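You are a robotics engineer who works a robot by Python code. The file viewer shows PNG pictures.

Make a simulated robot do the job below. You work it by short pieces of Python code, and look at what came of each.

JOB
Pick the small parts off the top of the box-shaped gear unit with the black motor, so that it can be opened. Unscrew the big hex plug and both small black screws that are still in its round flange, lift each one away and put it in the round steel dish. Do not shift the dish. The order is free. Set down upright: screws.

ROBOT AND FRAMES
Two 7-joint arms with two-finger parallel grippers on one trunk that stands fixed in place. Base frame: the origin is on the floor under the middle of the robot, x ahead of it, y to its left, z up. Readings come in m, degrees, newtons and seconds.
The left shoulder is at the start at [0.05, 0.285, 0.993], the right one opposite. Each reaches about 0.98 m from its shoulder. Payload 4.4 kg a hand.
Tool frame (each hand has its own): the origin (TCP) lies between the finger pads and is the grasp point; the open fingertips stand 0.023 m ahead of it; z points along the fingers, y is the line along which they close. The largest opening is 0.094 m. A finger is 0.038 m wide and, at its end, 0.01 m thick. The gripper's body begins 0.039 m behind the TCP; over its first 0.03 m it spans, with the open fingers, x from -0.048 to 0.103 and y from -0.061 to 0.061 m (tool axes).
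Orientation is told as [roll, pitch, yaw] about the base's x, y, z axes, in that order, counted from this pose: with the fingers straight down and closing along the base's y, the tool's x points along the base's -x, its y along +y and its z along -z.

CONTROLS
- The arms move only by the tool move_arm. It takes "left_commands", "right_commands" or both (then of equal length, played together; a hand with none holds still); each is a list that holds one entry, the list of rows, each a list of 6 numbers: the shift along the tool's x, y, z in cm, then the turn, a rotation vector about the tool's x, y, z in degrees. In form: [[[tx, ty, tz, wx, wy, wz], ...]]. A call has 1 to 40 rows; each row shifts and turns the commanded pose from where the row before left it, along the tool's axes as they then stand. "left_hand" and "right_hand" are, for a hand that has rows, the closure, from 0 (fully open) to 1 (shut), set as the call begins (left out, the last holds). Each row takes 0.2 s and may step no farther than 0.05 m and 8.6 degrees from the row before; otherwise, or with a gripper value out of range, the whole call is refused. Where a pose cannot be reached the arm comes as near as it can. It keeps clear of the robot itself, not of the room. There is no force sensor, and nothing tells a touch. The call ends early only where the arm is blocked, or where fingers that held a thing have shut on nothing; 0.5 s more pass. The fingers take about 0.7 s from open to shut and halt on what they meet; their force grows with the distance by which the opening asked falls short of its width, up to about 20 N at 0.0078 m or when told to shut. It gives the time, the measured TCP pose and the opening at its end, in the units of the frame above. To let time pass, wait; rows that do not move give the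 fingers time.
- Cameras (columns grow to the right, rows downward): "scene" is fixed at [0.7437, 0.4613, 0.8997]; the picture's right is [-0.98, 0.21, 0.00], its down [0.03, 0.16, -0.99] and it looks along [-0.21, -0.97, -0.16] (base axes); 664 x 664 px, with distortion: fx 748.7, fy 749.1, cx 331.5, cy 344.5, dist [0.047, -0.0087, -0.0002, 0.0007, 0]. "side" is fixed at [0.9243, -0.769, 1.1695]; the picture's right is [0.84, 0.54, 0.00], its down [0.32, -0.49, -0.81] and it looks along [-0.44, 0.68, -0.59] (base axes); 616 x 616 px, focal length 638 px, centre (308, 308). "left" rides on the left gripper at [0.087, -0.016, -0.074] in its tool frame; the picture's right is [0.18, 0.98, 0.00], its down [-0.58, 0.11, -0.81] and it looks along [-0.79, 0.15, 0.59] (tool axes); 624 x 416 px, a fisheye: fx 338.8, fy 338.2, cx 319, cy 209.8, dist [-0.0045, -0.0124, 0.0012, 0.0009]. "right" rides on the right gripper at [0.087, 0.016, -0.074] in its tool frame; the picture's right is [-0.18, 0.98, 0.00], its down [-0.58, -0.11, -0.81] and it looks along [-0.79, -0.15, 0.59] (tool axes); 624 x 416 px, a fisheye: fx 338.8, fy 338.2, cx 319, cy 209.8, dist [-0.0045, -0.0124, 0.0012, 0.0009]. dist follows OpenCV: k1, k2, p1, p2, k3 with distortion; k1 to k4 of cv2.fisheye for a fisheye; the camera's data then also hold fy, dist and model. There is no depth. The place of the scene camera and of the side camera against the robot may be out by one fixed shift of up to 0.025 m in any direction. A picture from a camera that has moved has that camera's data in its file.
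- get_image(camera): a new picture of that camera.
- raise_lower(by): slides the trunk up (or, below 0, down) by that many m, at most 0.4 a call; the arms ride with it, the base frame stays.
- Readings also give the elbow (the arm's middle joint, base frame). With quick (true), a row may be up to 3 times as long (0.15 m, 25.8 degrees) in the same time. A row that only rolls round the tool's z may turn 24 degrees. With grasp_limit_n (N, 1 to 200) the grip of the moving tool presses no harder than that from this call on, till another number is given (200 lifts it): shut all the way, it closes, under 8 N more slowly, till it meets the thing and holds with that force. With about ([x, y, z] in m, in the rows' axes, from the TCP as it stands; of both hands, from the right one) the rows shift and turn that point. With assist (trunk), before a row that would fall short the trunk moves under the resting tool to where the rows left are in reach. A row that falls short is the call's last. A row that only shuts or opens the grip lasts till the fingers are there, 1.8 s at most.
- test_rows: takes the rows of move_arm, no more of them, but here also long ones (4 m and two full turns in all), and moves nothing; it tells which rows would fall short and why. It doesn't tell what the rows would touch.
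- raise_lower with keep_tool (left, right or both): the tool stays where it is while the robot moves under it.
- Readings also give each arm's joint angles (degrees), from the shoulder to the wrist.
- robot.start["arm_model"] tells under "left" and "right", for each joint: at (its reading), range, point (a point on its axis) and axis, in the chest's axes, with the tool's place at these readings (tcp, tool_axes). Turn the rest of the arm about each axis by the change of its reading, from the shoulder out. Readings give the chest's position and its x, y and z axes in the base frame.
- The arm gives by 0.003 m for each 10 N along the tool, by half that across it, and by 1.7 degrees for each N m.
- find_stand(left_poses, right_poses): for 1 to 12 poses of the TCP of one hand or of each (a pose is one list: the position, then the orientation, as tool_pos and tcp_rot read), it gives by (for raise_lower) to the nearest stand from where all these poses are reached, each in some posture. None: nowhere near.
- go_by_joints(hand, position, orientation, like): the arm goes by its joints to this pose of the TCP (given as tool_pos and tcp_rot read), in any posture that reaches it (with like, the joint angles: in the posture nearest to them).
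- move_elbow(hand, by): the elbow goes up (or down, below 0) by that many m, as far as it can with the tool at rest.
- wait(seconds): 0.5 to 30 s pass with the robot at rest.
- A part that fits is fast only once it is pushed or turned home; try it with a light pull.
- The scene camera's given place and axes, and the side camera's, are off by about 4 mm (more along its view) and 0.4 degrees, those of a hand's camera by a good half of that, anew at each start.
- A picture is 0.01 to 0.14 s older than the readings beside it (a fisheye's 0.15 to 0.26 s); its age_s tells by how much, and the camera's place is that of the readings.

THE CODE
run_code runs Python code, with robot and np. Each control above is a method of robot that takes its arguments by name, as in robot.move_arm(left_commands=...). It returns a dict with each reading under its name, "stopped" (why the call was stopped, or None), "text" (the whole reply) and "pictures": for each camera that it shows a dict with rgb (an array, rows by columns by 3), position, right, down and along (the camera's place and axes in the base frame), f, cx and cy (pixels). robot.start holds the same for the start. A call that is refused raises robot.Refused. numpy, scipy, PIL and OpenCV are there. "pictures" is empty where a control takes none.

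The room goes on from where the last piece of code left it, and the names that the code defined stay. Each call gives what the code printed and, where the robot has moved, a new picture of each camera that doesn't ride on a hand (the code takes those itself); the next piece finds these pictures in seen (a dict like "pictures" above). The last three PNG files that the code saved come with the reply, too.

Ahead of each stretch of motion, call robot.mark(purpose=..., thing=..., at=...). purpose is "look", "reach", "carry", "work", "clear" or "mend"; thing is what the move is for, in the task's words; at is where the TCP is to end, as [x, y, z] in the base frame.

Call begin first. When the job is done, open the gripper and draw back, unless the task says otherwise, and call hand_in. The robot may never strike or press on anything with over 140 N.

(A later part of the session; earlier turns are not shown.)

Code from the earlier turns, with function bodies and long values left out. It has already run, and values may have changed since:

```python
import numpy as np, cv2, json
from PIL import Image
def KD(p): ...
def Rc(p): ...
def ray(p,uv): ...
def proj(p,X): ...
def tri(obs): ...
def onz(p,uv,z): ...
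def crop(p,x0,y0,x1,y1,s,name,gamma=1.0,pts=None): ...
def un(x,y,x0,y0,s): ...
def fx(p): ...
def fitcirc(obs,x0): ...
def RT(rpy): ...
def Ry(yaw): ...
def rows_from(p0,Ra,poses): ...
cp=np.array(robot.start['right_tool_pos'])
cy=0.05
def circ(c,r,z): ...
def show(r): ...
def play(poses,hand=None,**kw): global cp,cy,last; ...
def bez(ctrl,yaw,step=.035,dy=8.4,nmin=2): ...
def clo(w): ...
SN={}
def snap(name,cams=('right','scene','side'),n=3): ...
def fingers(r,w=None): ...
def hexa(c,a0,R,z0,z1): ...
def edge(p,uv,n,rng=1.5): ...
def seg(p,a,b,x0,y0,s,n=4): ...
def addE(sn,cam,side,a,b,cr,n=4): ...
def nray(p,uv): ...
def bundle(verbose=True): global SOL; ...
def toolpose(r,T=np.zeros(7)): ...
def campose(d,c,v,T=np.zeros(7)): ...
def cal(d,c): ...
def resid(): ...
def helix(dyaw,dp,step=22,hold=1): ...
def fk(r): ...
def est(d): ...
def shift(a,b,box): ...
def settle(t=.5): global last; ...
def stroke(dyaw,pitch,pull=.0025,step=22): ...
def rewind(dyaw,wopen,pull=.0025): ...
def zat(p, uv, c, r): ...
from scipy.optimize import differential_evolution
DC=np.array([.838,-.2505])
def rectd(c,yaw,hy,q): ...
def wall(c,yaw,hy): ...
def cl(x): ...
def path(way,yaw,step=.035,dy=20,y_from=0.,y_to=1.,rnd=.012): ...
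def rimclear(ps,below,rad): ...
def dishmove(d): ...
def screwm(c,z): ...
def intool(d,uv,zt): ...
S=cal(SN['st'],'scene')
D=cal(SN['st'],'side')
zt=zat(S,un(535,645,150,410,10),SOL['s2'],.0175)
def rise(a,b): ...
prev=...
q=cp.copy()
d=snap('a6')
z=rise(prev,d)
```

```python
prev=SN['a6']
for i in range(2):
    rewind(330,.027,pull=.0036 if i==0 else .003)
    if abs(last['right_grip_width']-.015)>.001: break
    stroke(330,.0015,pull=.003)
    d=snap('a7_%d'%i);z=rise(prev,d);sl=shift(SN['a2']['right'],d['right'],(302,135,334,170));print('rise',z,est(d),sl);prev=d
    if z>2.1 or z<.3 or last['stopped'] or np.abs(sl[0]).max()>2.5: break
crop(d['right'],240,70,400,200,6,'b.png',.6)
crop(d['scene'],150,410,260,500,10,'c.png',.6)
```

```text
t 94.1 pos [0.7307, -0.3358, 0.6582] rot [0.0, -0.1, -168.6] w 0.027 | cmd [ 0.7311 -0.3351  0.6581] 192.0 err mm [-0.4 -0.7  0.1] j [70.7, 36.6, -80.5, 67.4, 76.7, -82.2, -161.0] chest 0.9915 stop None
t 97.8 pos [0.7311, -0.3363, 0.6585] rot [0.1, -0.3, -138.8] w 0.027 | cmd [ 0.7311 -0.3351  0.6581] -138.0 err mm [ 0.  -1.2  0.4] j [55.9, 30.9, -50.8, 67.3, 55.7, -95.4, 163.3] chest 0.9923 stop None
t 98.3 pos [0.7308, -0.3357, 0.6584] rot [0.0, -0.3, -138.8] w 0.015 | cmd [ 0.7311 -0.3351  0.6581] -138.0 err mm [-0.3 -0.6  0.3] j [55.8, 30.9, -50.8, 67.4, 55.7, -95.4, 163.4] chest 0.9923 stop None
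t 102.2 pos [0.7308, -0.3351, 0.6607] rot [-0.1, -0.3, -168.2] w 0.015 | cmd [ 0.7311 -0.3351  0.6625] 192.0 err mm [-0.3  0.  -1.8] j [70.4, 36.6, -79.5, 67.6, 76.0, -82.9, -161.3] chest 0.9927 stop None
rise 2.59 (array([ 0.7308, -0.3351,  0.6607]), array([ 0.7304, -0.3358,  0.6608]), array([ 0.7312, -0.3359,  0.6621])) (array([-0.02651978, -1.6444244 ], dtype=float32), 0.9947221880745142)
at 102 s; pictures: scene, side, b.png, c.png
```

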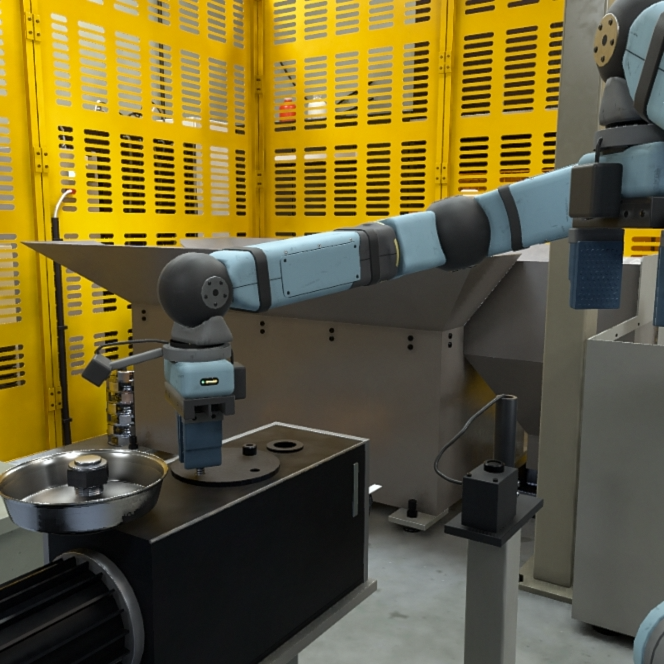

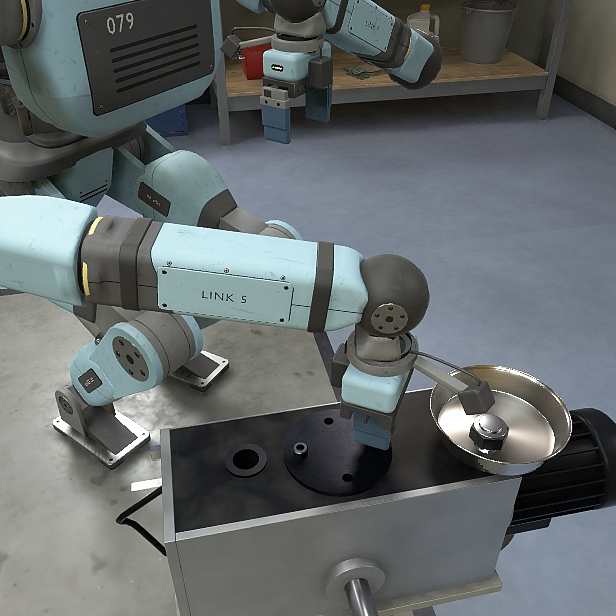

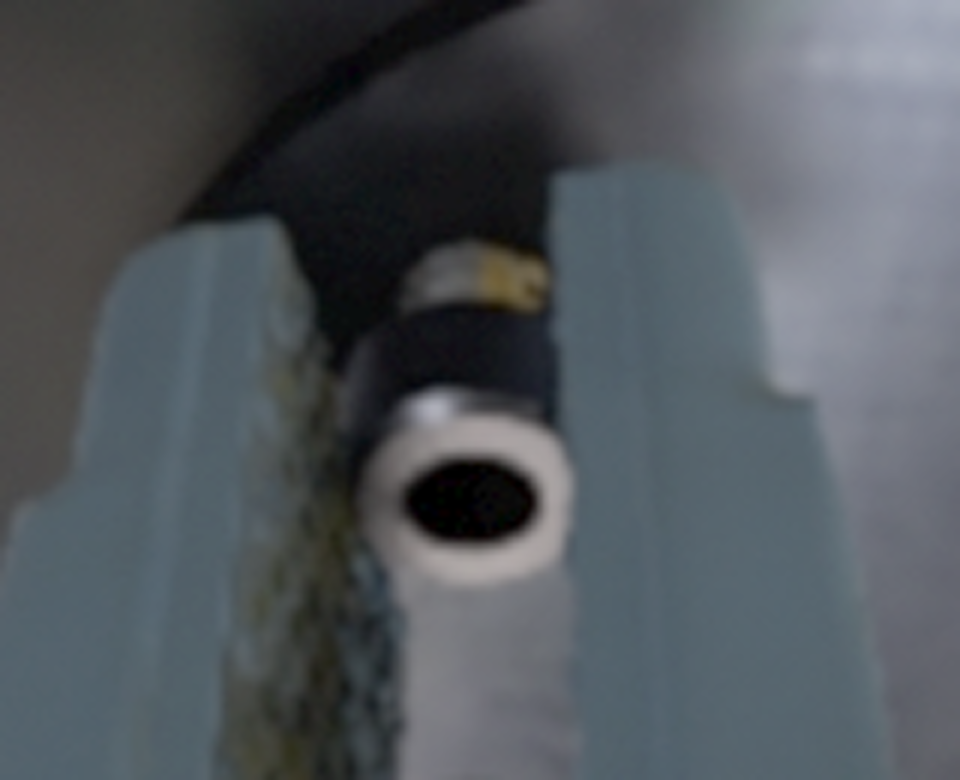

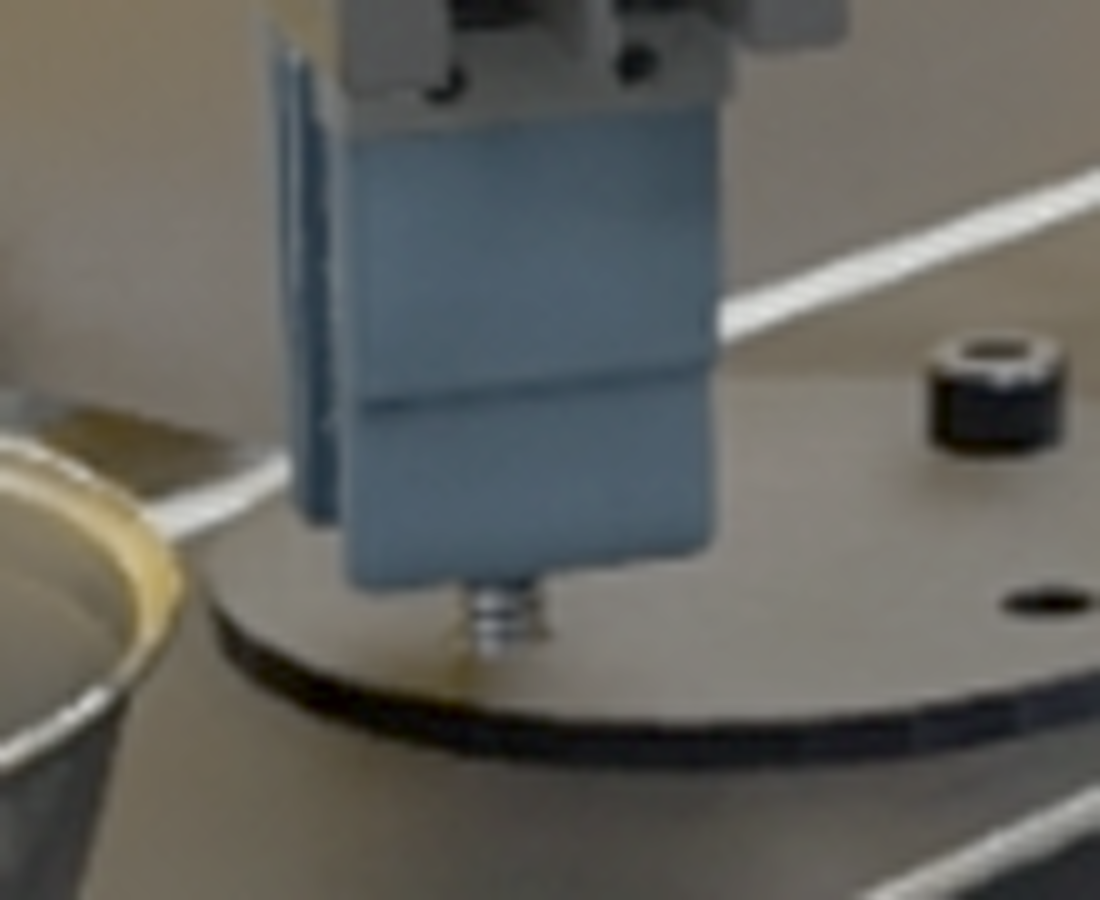

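```python
q=cp.copy()
play([(q+[0,0,z],cy) for z in (.001,.0015,.0015,.0015)])
d=snap('a8');z=rise(prev,d);print('rise',z,est(d),shift(prev['right'],d['right'],(302,135,334,170)))
```

```text
t 103.1 pos [0.7308, -0.3351, 0.6607] rot [-0.1, -0.4, -168.3] w 0.015 | cmd [ 0.7311 -0.3351  0.664 ] 192.0 err mm [-0.3  0.  -3.3] j [70.4, 36.6, -79.5, 67.6, 76.0, -83.0, -161.1] chest 0.9927 stop None
rise -0.09 (array([ 0.7308, -0.3351,  0.6607]), array([ 0.73  , -0.3364,  0.6588]), array([ 0.7309, -0.336 ,  0.6621])) (array([-0.01547241,  0.02226257], dtype=float32), 0.997396622062172)
at 103 s; pictures: scene, side
```

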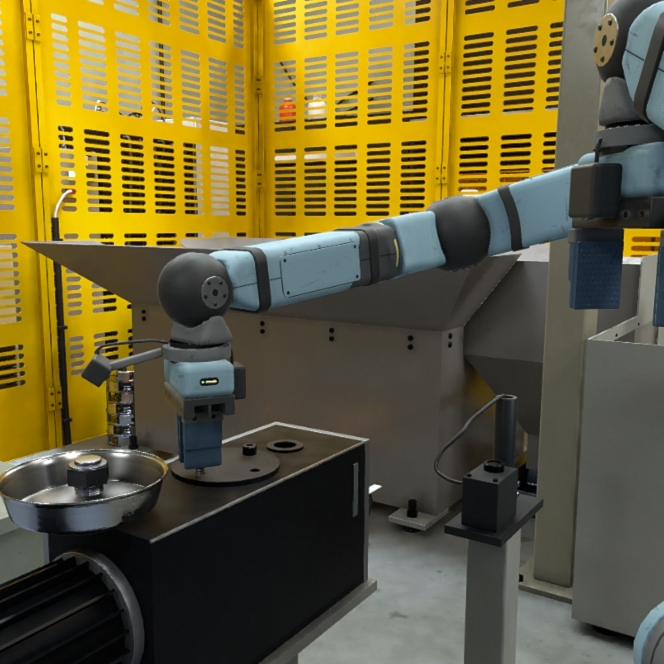

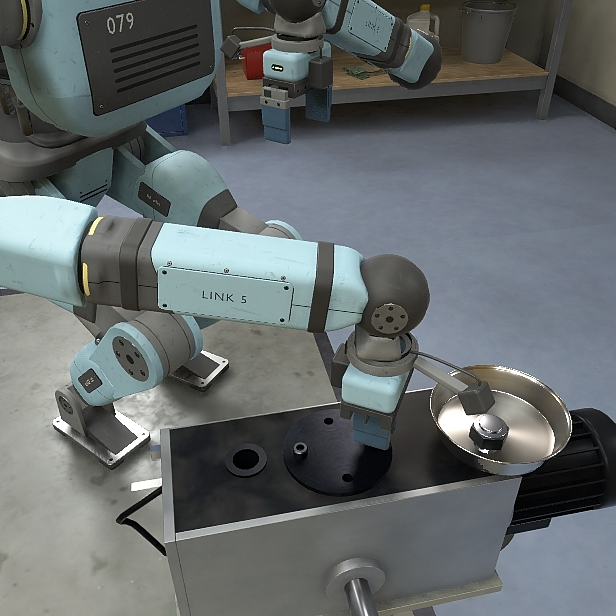

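```python
def srise(a,b):
    z=rise(a,b);sl=shift(a['right'],b['right'],(302,135,334,170))[0]
    print('hand rise',z,'in hand px',sl.round(2),'screw rise',round(z+.5*sl[1],2));return z+.5*sl[1]
prev=SN['a8']
for i in range(3):
    rewind(330,.027,pull=.005 if i==0 else .0033)
    if abs(last['right_grip_width']-.015)>.001: break
    stroke(330,.0015,pull=.0033)
    d=snap('a9_%d'%i);z=srise(prev,d);print(est(d));prev=d
    if z>2.1 or z<.6 or last['stopped']: break
crop(d['right'],240,70,400,200,6,'b.png',.6)
crop(d['scene'],150,410,260,500,10,'c.png',.6)
```

```text
t 103.9 pos [0.7303, -0.3347, 0.6602] rot [0.2, 0.2, -168.5] w 0.0271 | cmd [ 0.7311 -0.3351  0.659 ] 192.0 err mm [-0.8  0.4  1.2] j [70.2, 36.7, -79.5, 67.9, 75.6, -82.5, -160.9] chest 0.9925 stop None
t 107.6 pos [0.7323, -0.3366, 0.6603] rot [0.0, -0.2, -138.7] w 0.0271 | cmd [ 0.7311 -0.3351  0.659 ] -138.0 err mm [ 1.2 -1.5  1.3] j [56.1, 31.1, -51.5, 67.3, 56.2, -95.1, 163.5] chest 0.9929 stop None
t 108.1 pos [0.7321, -0.3365, 0.6604] rot [-0.1, -0.1, -138.6] w 0.0148 | cmd [ 0.7311 -0.3351  0.659 ] -138.0 err mm [ 1.  -1.4  1.4] j [56.1, 31.1, -51.5, 67.3, 56.3, -95.1, 163.5] chest 0.9929 stop None
t 112.0 pos [0.7311, -0.3357, 0.6644] rot [0.0, 0.0, -168.4] w 0.0148 | cmd [ 0.7311 -0.3351  0.6636] 192.0 err mm [ 0.  -0.6  0.8] j [70.8, 36.8, -79.9, 67.9, 76.4, -82.8, -161.0] chest 0.9926 stop None
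hand rise 3.65 in hand px [-0.09  1.49] screw rise 4.4
(array([ 0.7311, -0.3357,  0.6644]), array([ 0.7309, -0.3341,  0.663 ]), array([ 0.7309, -0.3358,  0.6647]))
at 112 s; pictures: scene, side, b.png, c.png
```

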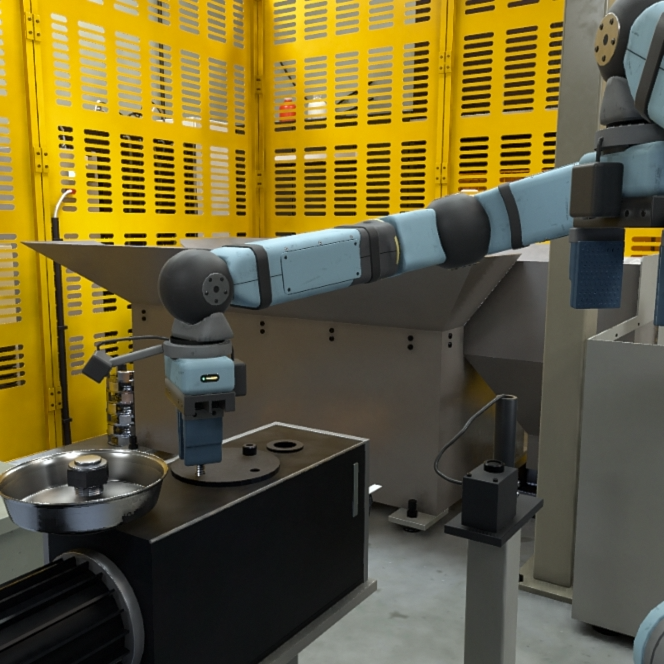

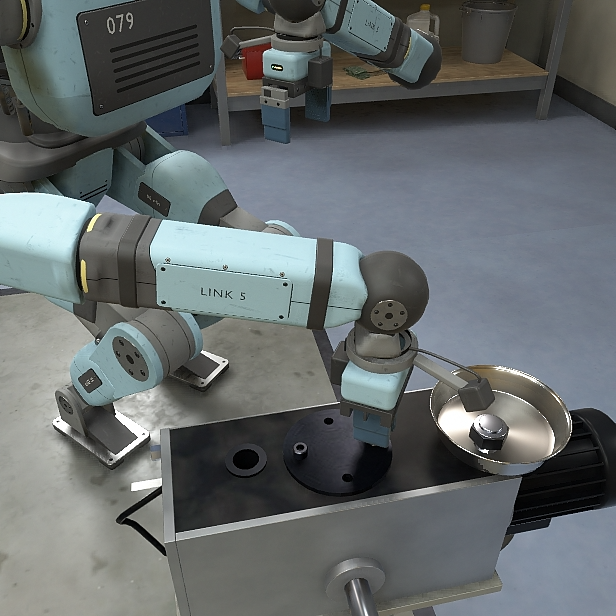

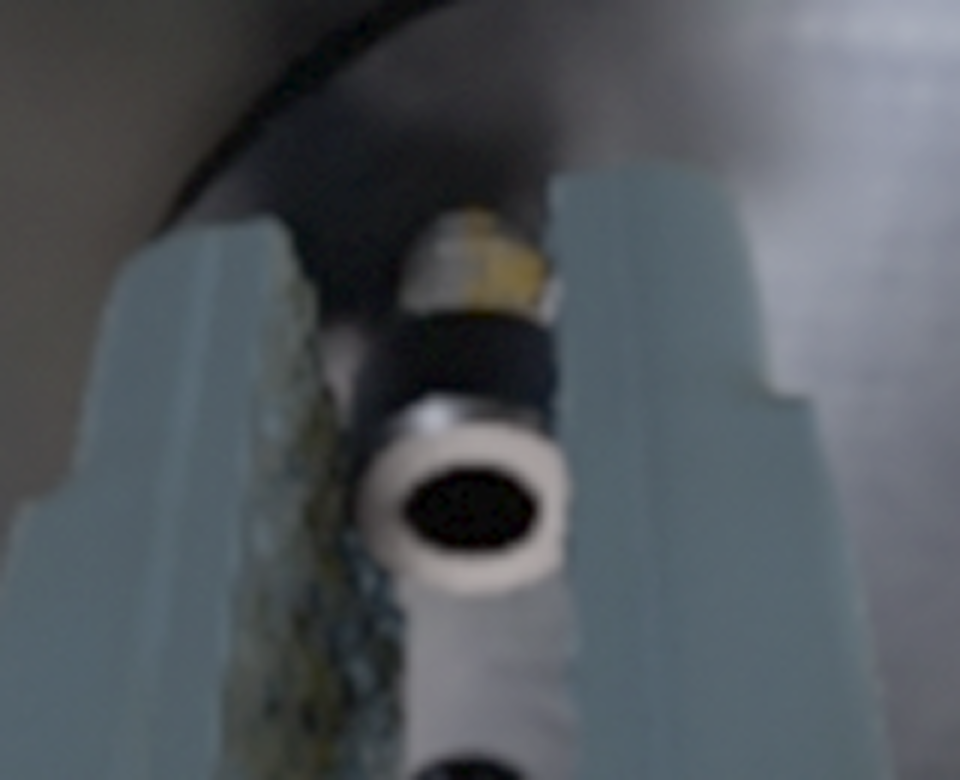

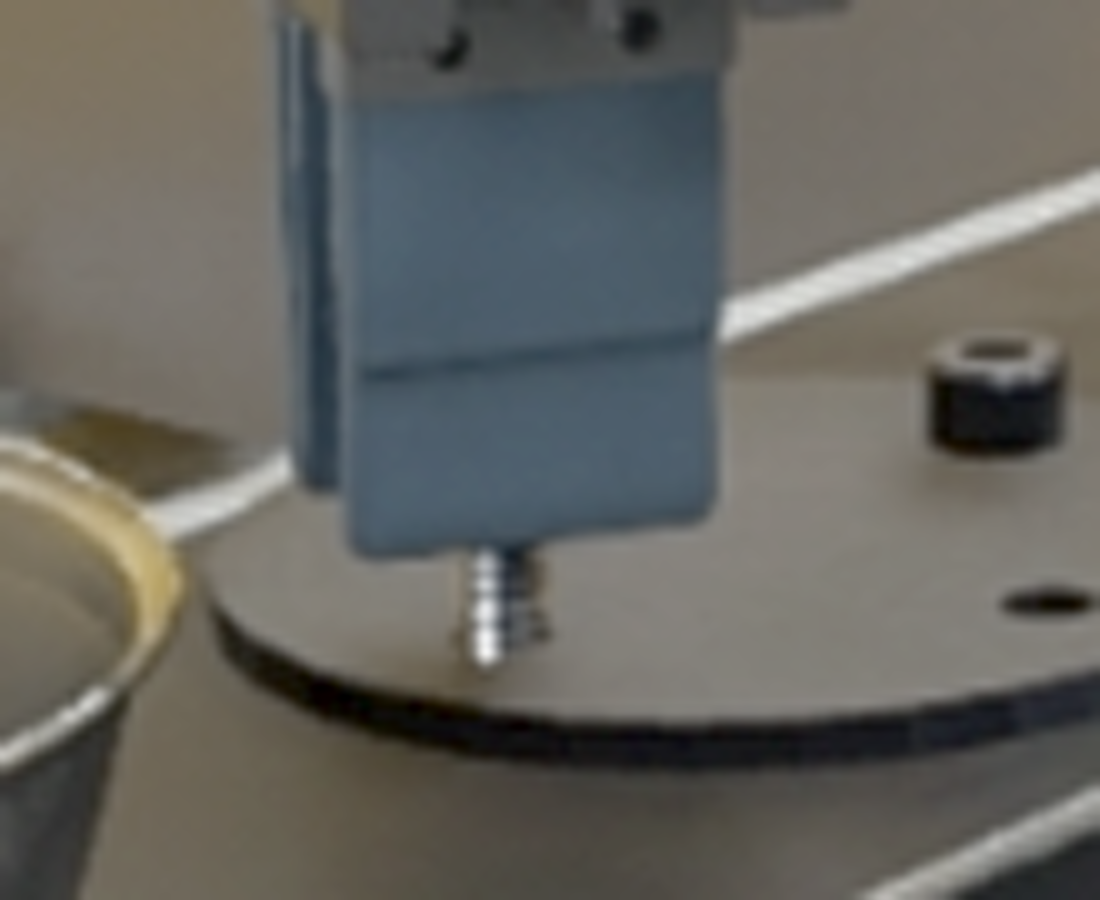

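```python
robot.mark(purpose='carry',thing='small black screw',at=[cp[0],cp[1],.705])
ps=path([[cp[0],cp[1],.705]],cy,step=.012);play(ps+[ps[-1]]*2)
d=snap('a10');print(est(d),shift(prev['right'],d['right'],(302,135,334,170)))
crop(d['right'],240,40,400,200,6,'a.png',.6)
crop(d['scene'],160,400,240,480,13,'b.png',.6)
crop(d['side'],335,380,415,460,12,'c.png',.6)
```

```text
t 113.5 pos [0.7318, -0.3366, 0.707] rot [0.0, 0.1, -168.6] w 0.0148 | cmd [ 0.7311 -0.3351  0.705 ] 192.0 err mm [ 0.7 -1.5  2. ] j [74.0, 38.0, -79.8, 70.2, 78.1, -86.0, -159.9] chest 0.9928 stop None
(array([ 0.7318, -0.3366,  0.707 ]), array([ 0.7311, -0.337 ,  0.7046]), array([ 0.7309, -0.3366,  0.7074])) (array([-0.03387451,  0.01037598], dtype=float32), 0.9963566165076949)
at 114 s; pictures: scene, side, a.png, b.png, c.png
```

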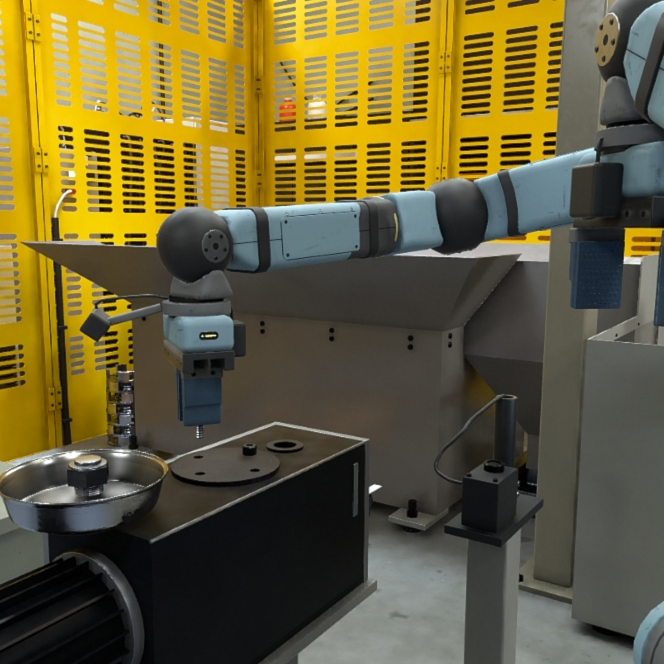

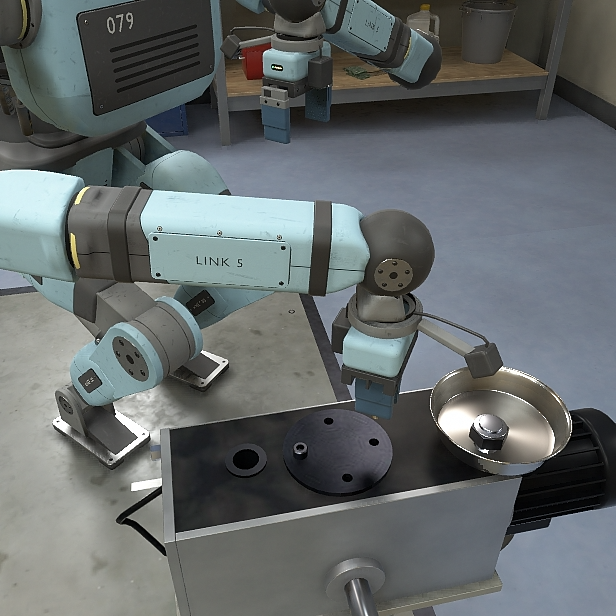

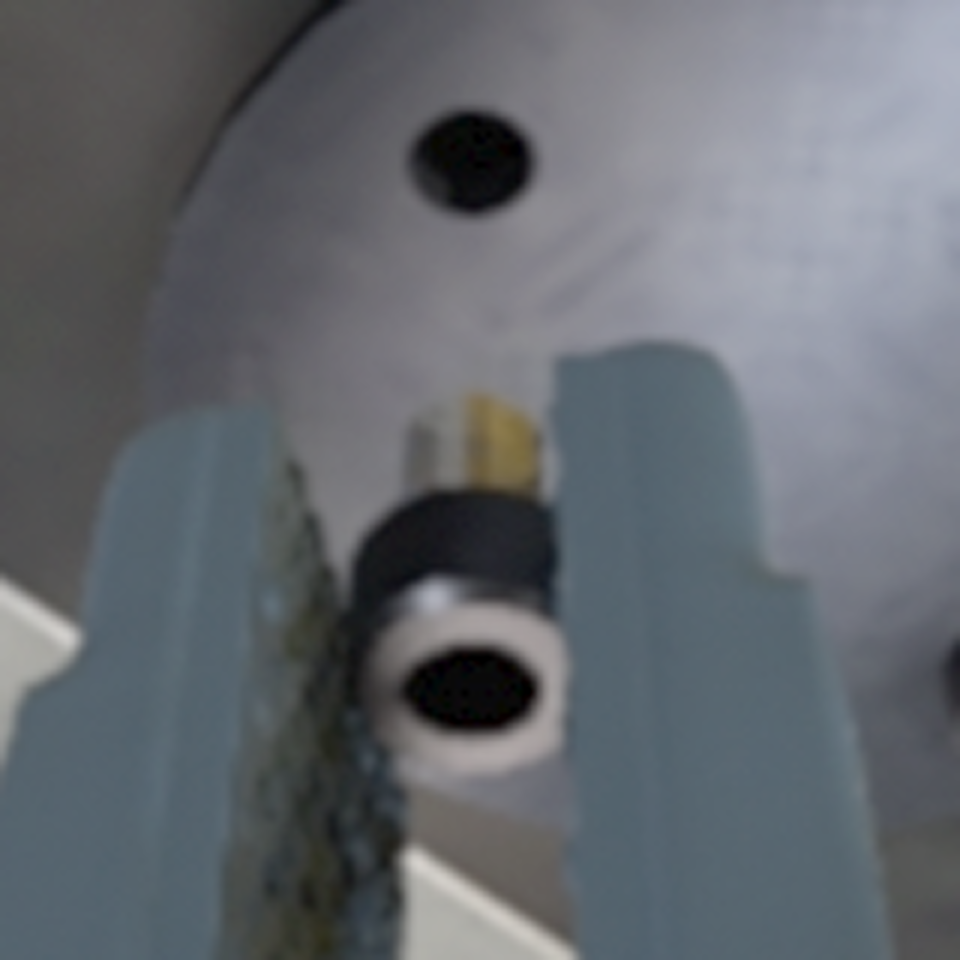

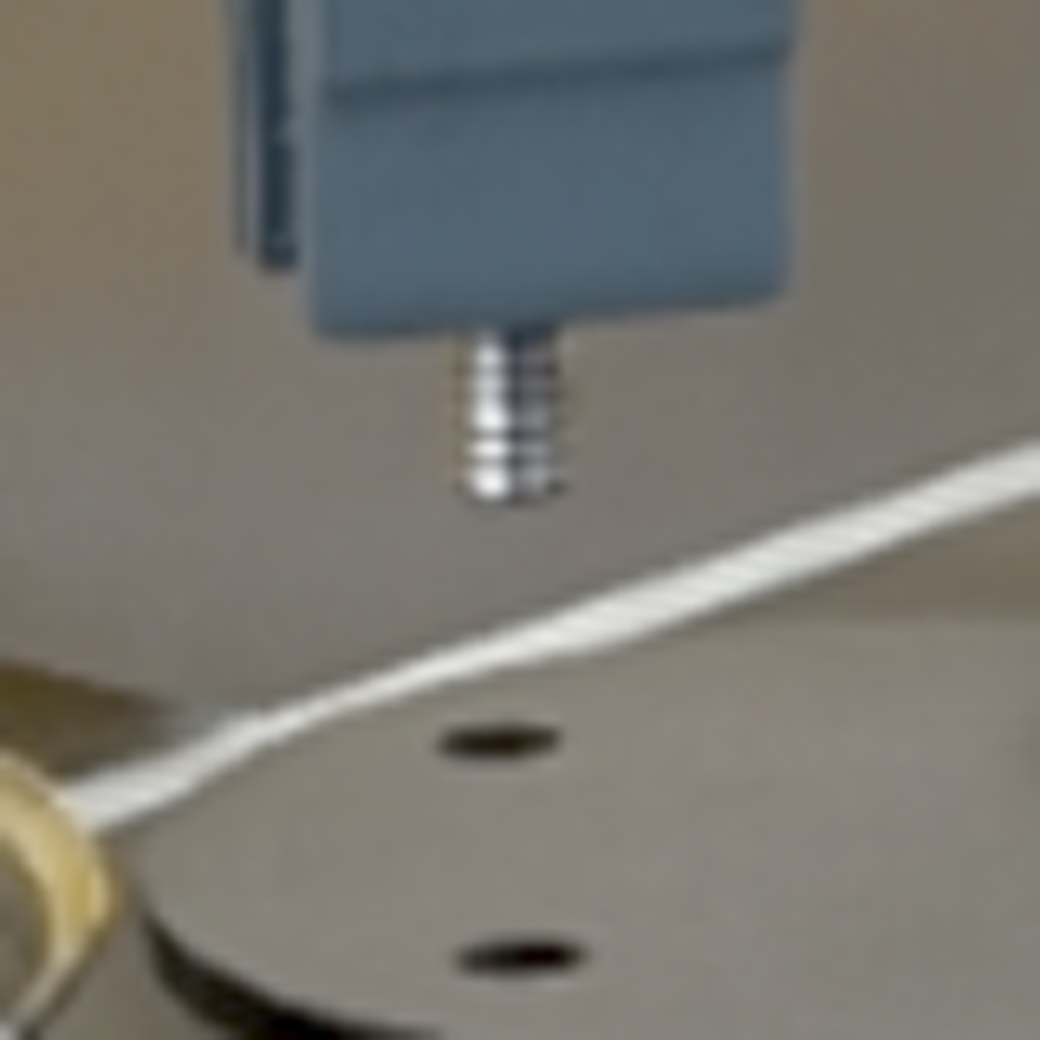

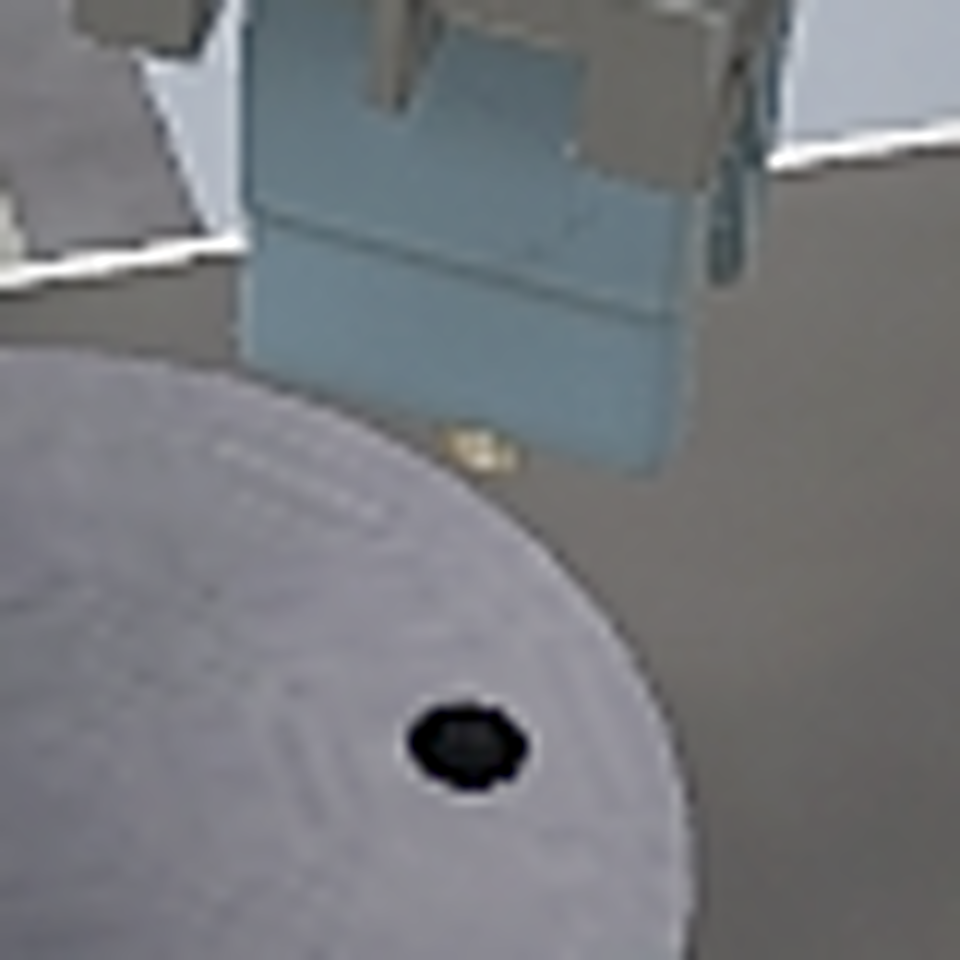

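```python
zt=zat(S,un(550,322,160,400,13),SOL['s2'],.0175)-.0004;zb=zat(S,un(510,503,160,400,13),SOL['s2'],.0045);print('finger tip',zt,'screw tip',zb,'below TCP',zt+.023-zb)
print('floor by plug',zat(S,un(482,632+42,20,400,7),[.838,-.279],.0125))
ptop=tri([(S,un(474,410,20,400,7)),(D,(491,421))]);print(ptop)
pp=np.array([0,-28.5])
def cl2(x):
    a,b=x[0:2],x[3:5]
    return [wall(a,x[2],23)+1,wall(b,x[5],23)+1,rectd(a,x[2],23,pp)-20,rectd(b,x[5],23,pp)-20,rectd(b,x[5],23,a)-8]
for um in (-4,-8,-12):
    def cost(x): return -min(cl2(x))+max(0,um+(x[0]+x[1])*.707)+max(0,um+(x[3]+x[4])*.707)
    r=min((differential_evolution(cost,[(-45,2),(-45,45),(20,200)]*2,seed=s,maxiter=200,popsize=12,tol=1e-3,polish=False) for s in (1,2)),key=lambda r:r.fun)
    print(um,r.x.round(0),np.round(cl2(r.x),1))
```

```text
finger tip 0.6829407869213624 screw tip 0.6650012328113624 below TCP 0.040939554110000054
floor by plug 0.6339580319352116
(array([ 0.8374794 , -0.27838302,  0.66699826]), [np.float64(0.2), np.float64(0.2)])
-4 [-34.  -2. 150. -21.  27.  63.] [3.9 3.9 3.9 9.1 3.9]
-8 [-38.   7. 170.  -8.  19. 197.] [ 5.1 18.4  5.1  5.1  5.1]
-12 [  0.  17.  90. -36.  10. 165.] [24.4  6.2  6.2  6.2  6.2]
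at 114 s; pictures: none, as the robot has not moved
```

```python
TA=DC+[0,.0185]
ps=path([[.75,-.305,.728],[TA[0],TA[1],.728],[TA[0],TA[1],.6775]],90,dy=8.5,y_to=.72,rnd=.02)
print(len(ps),rimclear(ps,.041,.008),[(q.round(3).tolist(),round(y)) for q,y in ps[-8:]])
assert rimclear(ps,.041,.008)>.012
robot.mark(purpose='carry',thing='small black screw',at=[TA[0],TA[1],.673])
play(ps+[ps[-1]]*2)
d=snap('a11');print(est(d),shift(prev['right'],d['right'],(302,135,334,170)))
crop(d['right'],160,10,480,250,4,'a.png',.7)
crop(d['scene'],20,420,140,530,9,'b.png',.7,proj(S,fingers(last)))
crop(d['side'],450,360,560,460,9,'c.png',.8)
```

```text
20 0.02498909392815496 [([0.828, -0.24, 0.727], 97), ([0.834, -0.235, 0.722], 92), ([0.837, -0.232, 0.714], 90), ([0.838, -0.232, 0.704], 90), ([0.838, -0.232, 0.695], 90), ([0.838, -0.232, 0.687], 90), ([0.838, -0.232, 0.681], 90), ([0.838, -0.232, 0.678], 90)]
t 118.0 pos [0.838, -0.2345, 0.6765] rot [0.0, 0.0, 89.2] w 0.0145 | cmd [ 0.838  -0.232   0.6775] 90.0 err mm [ 0.  -2.5 -1. ] j [75.3, 9.8, -74.5, 28.6, 71.7, -83.3, -71.4] chest 0.9939 stop None
(array([ 0.838 , -0.2345,  0.6765]), array([ 0.8388, -0.233 ,  0.6774]), array([ 0.8384, -0.234 ,  0.6788])) (array([ 3.2311096, -3.7649536], dtype=float32), 0.41278161944984904)
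at 118 s; pictures: scene, side, a.png, b.png, c.png
```

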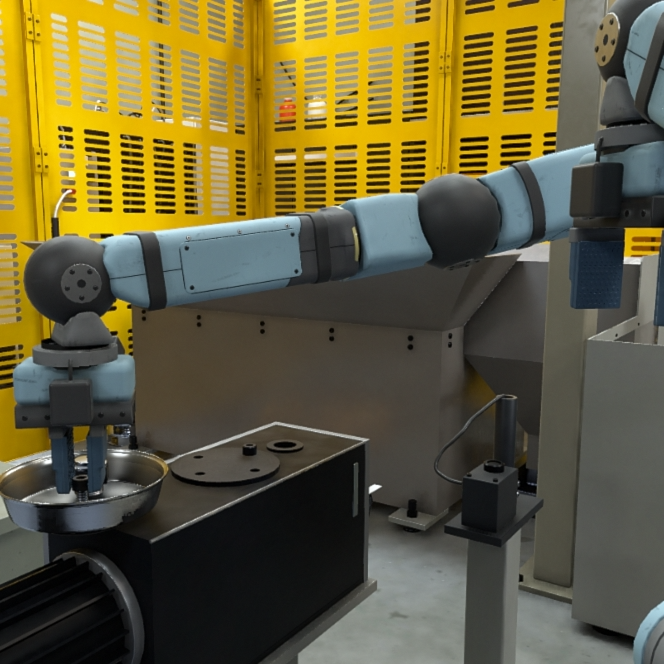

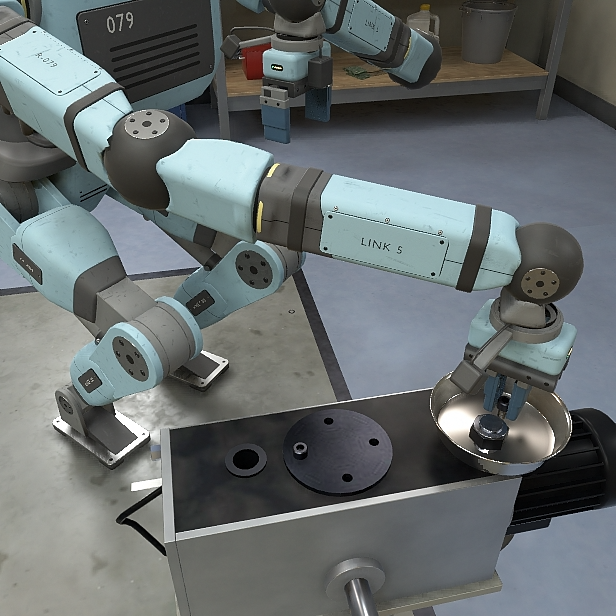

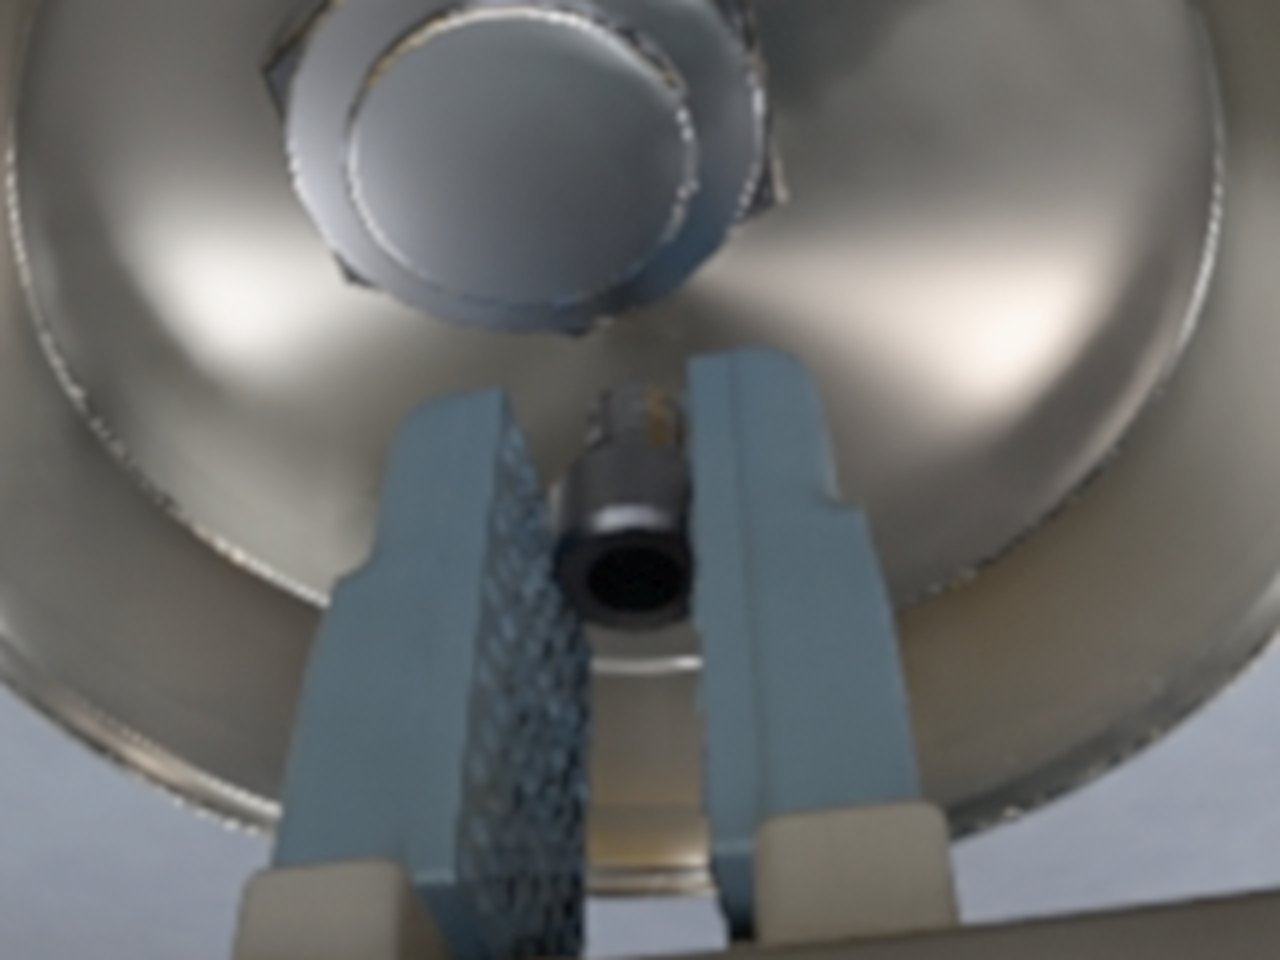

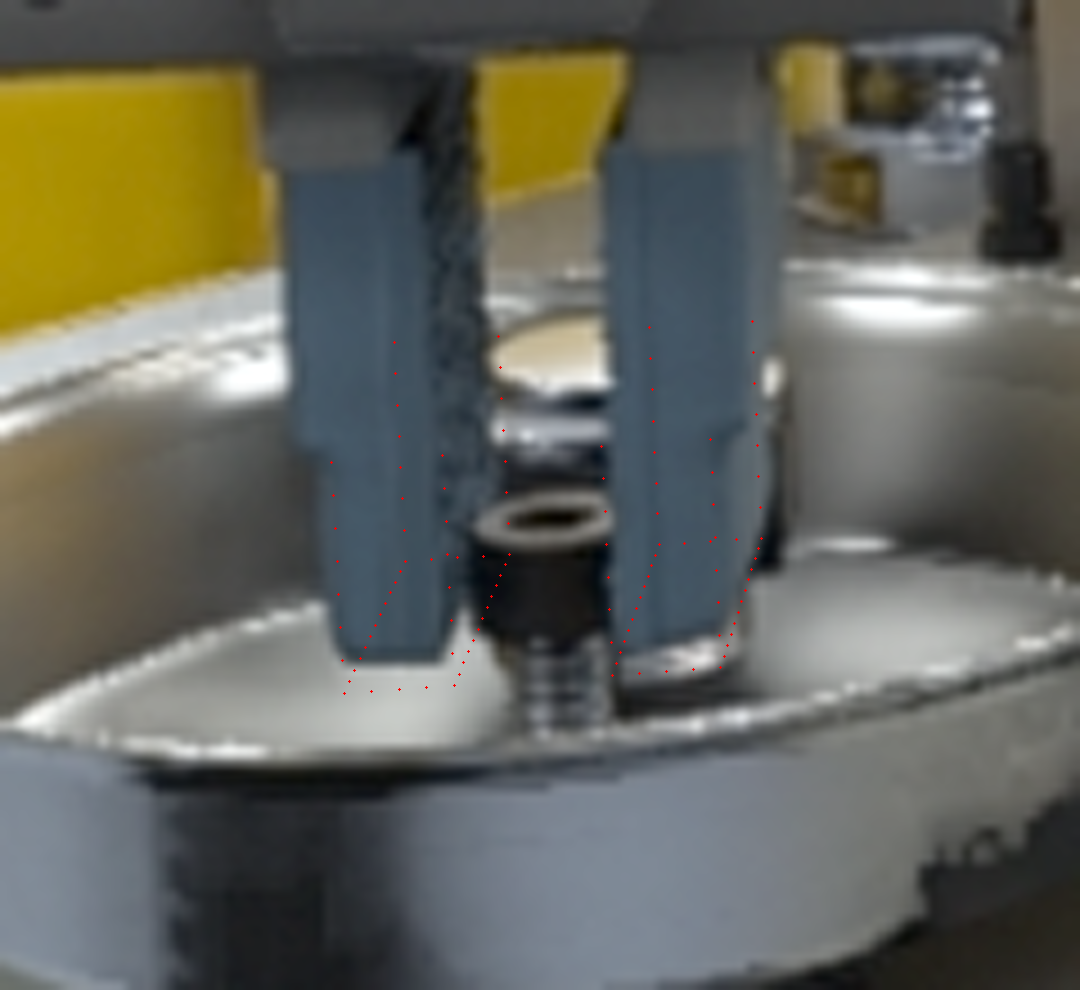

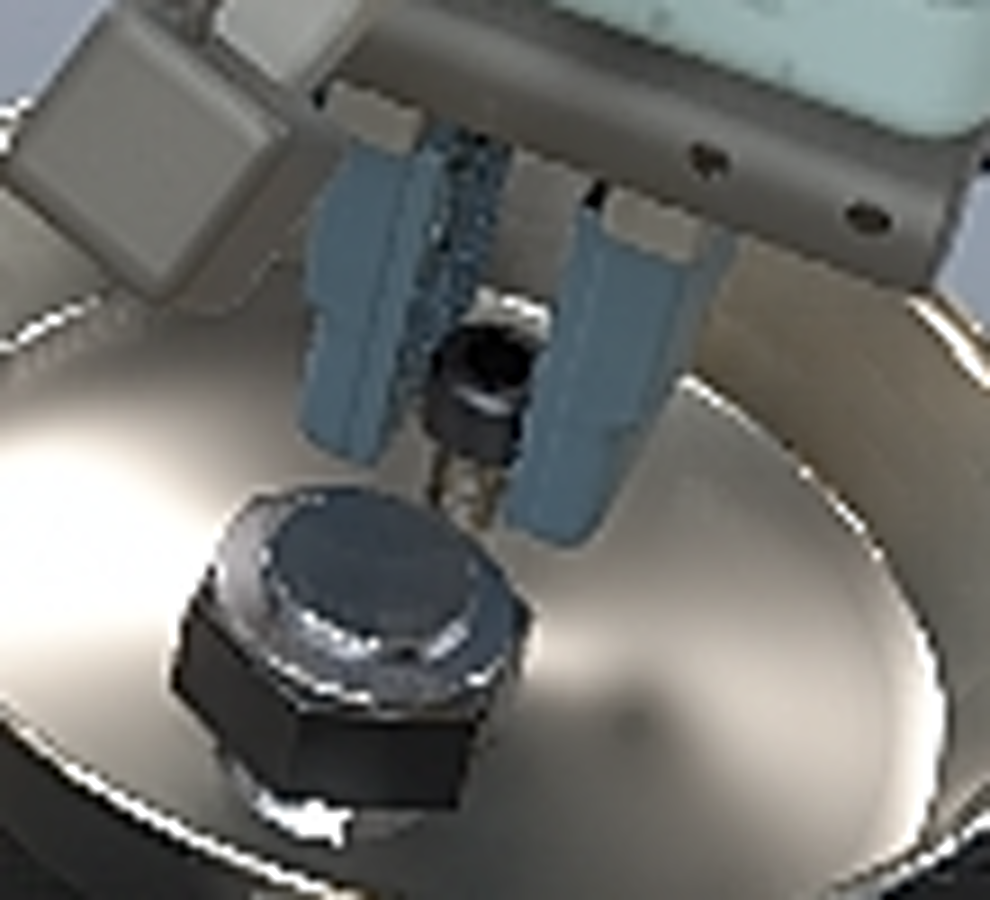

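```python
X=tri([(S,un(548,518,20,420,9)),(D,un(495,357,450,360,9))]);print(X)
print('fingertip',zat(S,un(395,662,20,420,9),X[0][:2]+[.0127,.019],0)-.0004)
crop(d['right'],290,100,350,180,10,'a.png',.6);crop(SN['a10']['right'],290,100,350,180,10,'b.png',.6)
Image.fromarray(np.hstack([np.array(Image.open('a.png')),np.array(Image.open('b.png'))])).save('c.png')
import os;os.remove('a.png');os.remove('b.png')
```

```text
(array([ 0.83833603, -0.2346996 ,  0.66328901]), [np.float64(0.3), np.float64(0.3)])
fingertip 0.6558136923937123
at 118 s; pictures: c.png
```

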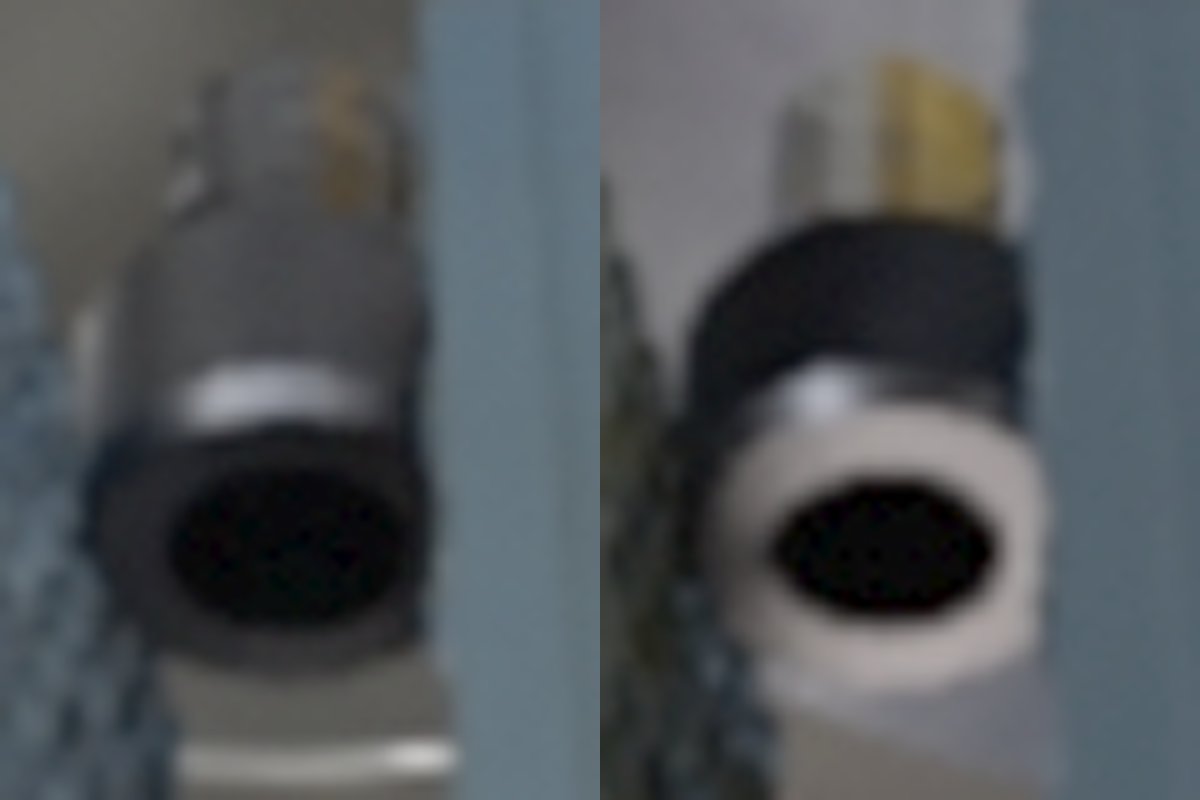

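```python
def drop(a,b,box):
    s,cc=shift(a['scene'],b['scene'],box);X=a['cp']+[0,.02,.03];k=(proj(S,X+[0,0,.001])-proj(S,X))[0,1]
    return round(float(-s[1]/k),2),round(float(s[0]),2)
q=cp.copy()
play([(q-[0,0,z],cy) for z in (.0012,.0024,.0033,.004,.004,.004,.004)])
d=snap('a12');print(drop(SN['a11'],d,(54,405,106,445)),drop(SN['a11'],d,(72,472,90,492)),est(d))
crop(d['scene'],20,420,140,530,9,'b.png',.7)
```

```text
t 119.5 pos [0.8374, -0.2338, 0.6745] rot [0.0, 0.0, 89.2] w 0.0145 | cmd [ 0.838  -0.232   0.6735] 90.0 err mm [-0.6 -1.8  1. ] j [75.2, 9.6, -74.4, 28.2, 71.7, -83.0, -71.6] chest 0.9939 stop None
(3.08, 0.22) (3.16, 0.52) (array([ 0.8374, -0.2338,  0.6745]), array([ 0.837 , -0.2335,  0.6731]), array([ 0.8389, -0.2335,  0.6769]))
at 120 s; pictures: scene, side, b.png
```

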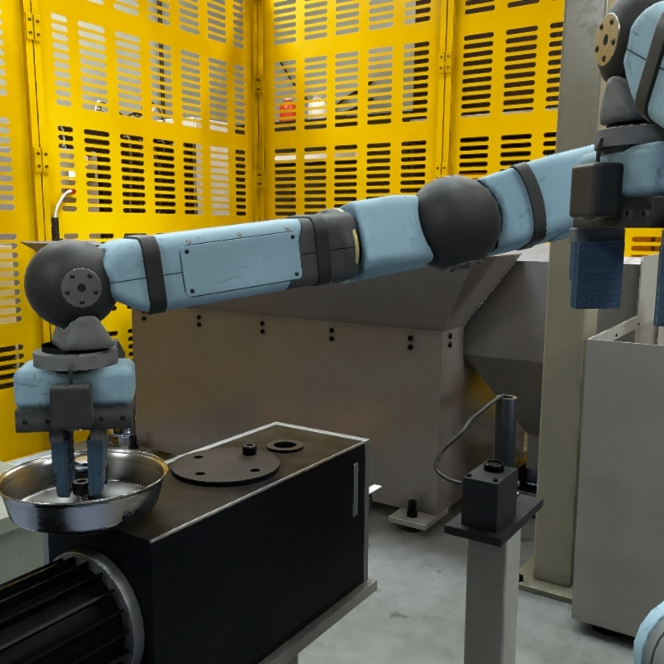

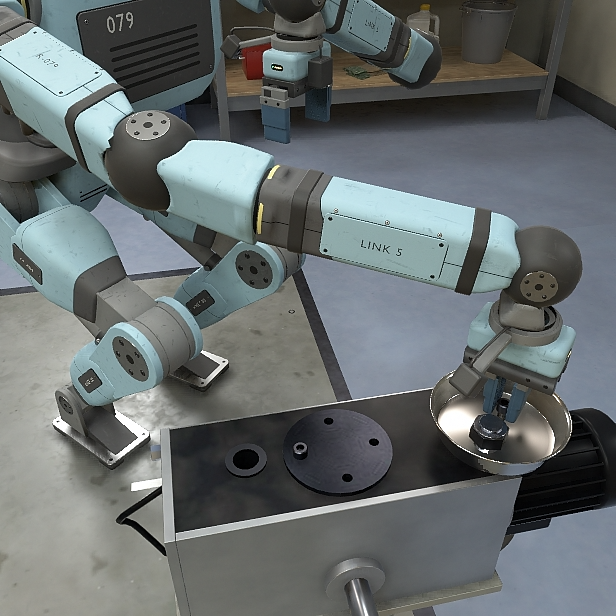

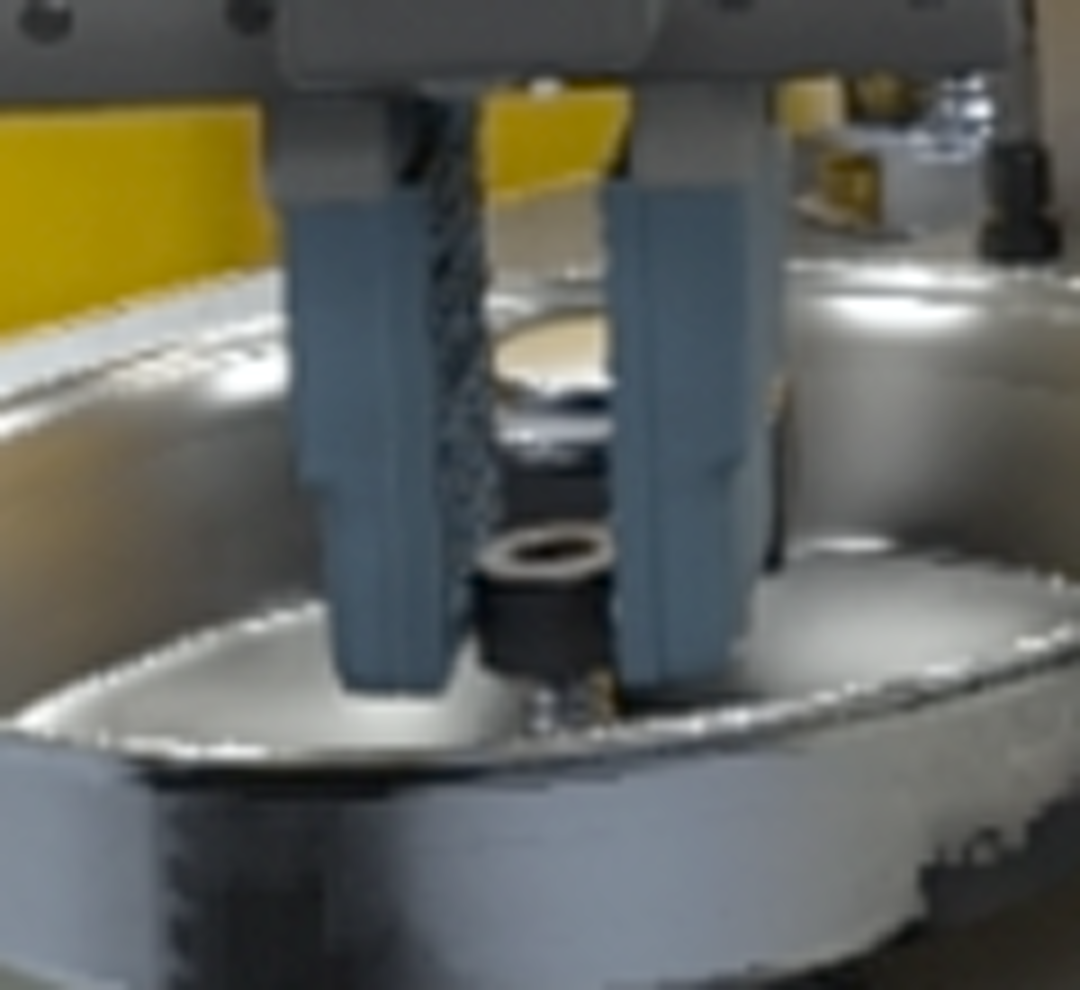

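```python
robot.mark(purpose='clear',thing='small black screw',at=[cp[0],cp[1],.72])
play([(cp,cy)]*3,hand=clo(.026))
d=snap('a13');print(drop(SN['a12'],d,(74,475,87,495)))
crop(d['right'],160,10,480,250,4,'a.png',.7)
crop(d['scene'],20,420,140,530,9,'b.png',.7)
```

```text
t 120.5 pos [0.8369, -0.2353, 0.6743] rot [0.0, 0.0, 89.2] w 0.0255 | cmd [ 0.838  -0.232   0.6735] 90.0 err mm [-1.1 -3.3  0.8] j [75.1, 9.6, -74.4, 28.0, 71.6, -82.9, -71.7] chest 0.9939 stop None
(0.82, 0.36)
at 121 s; pictures: scene, side, a.png, b.png
```

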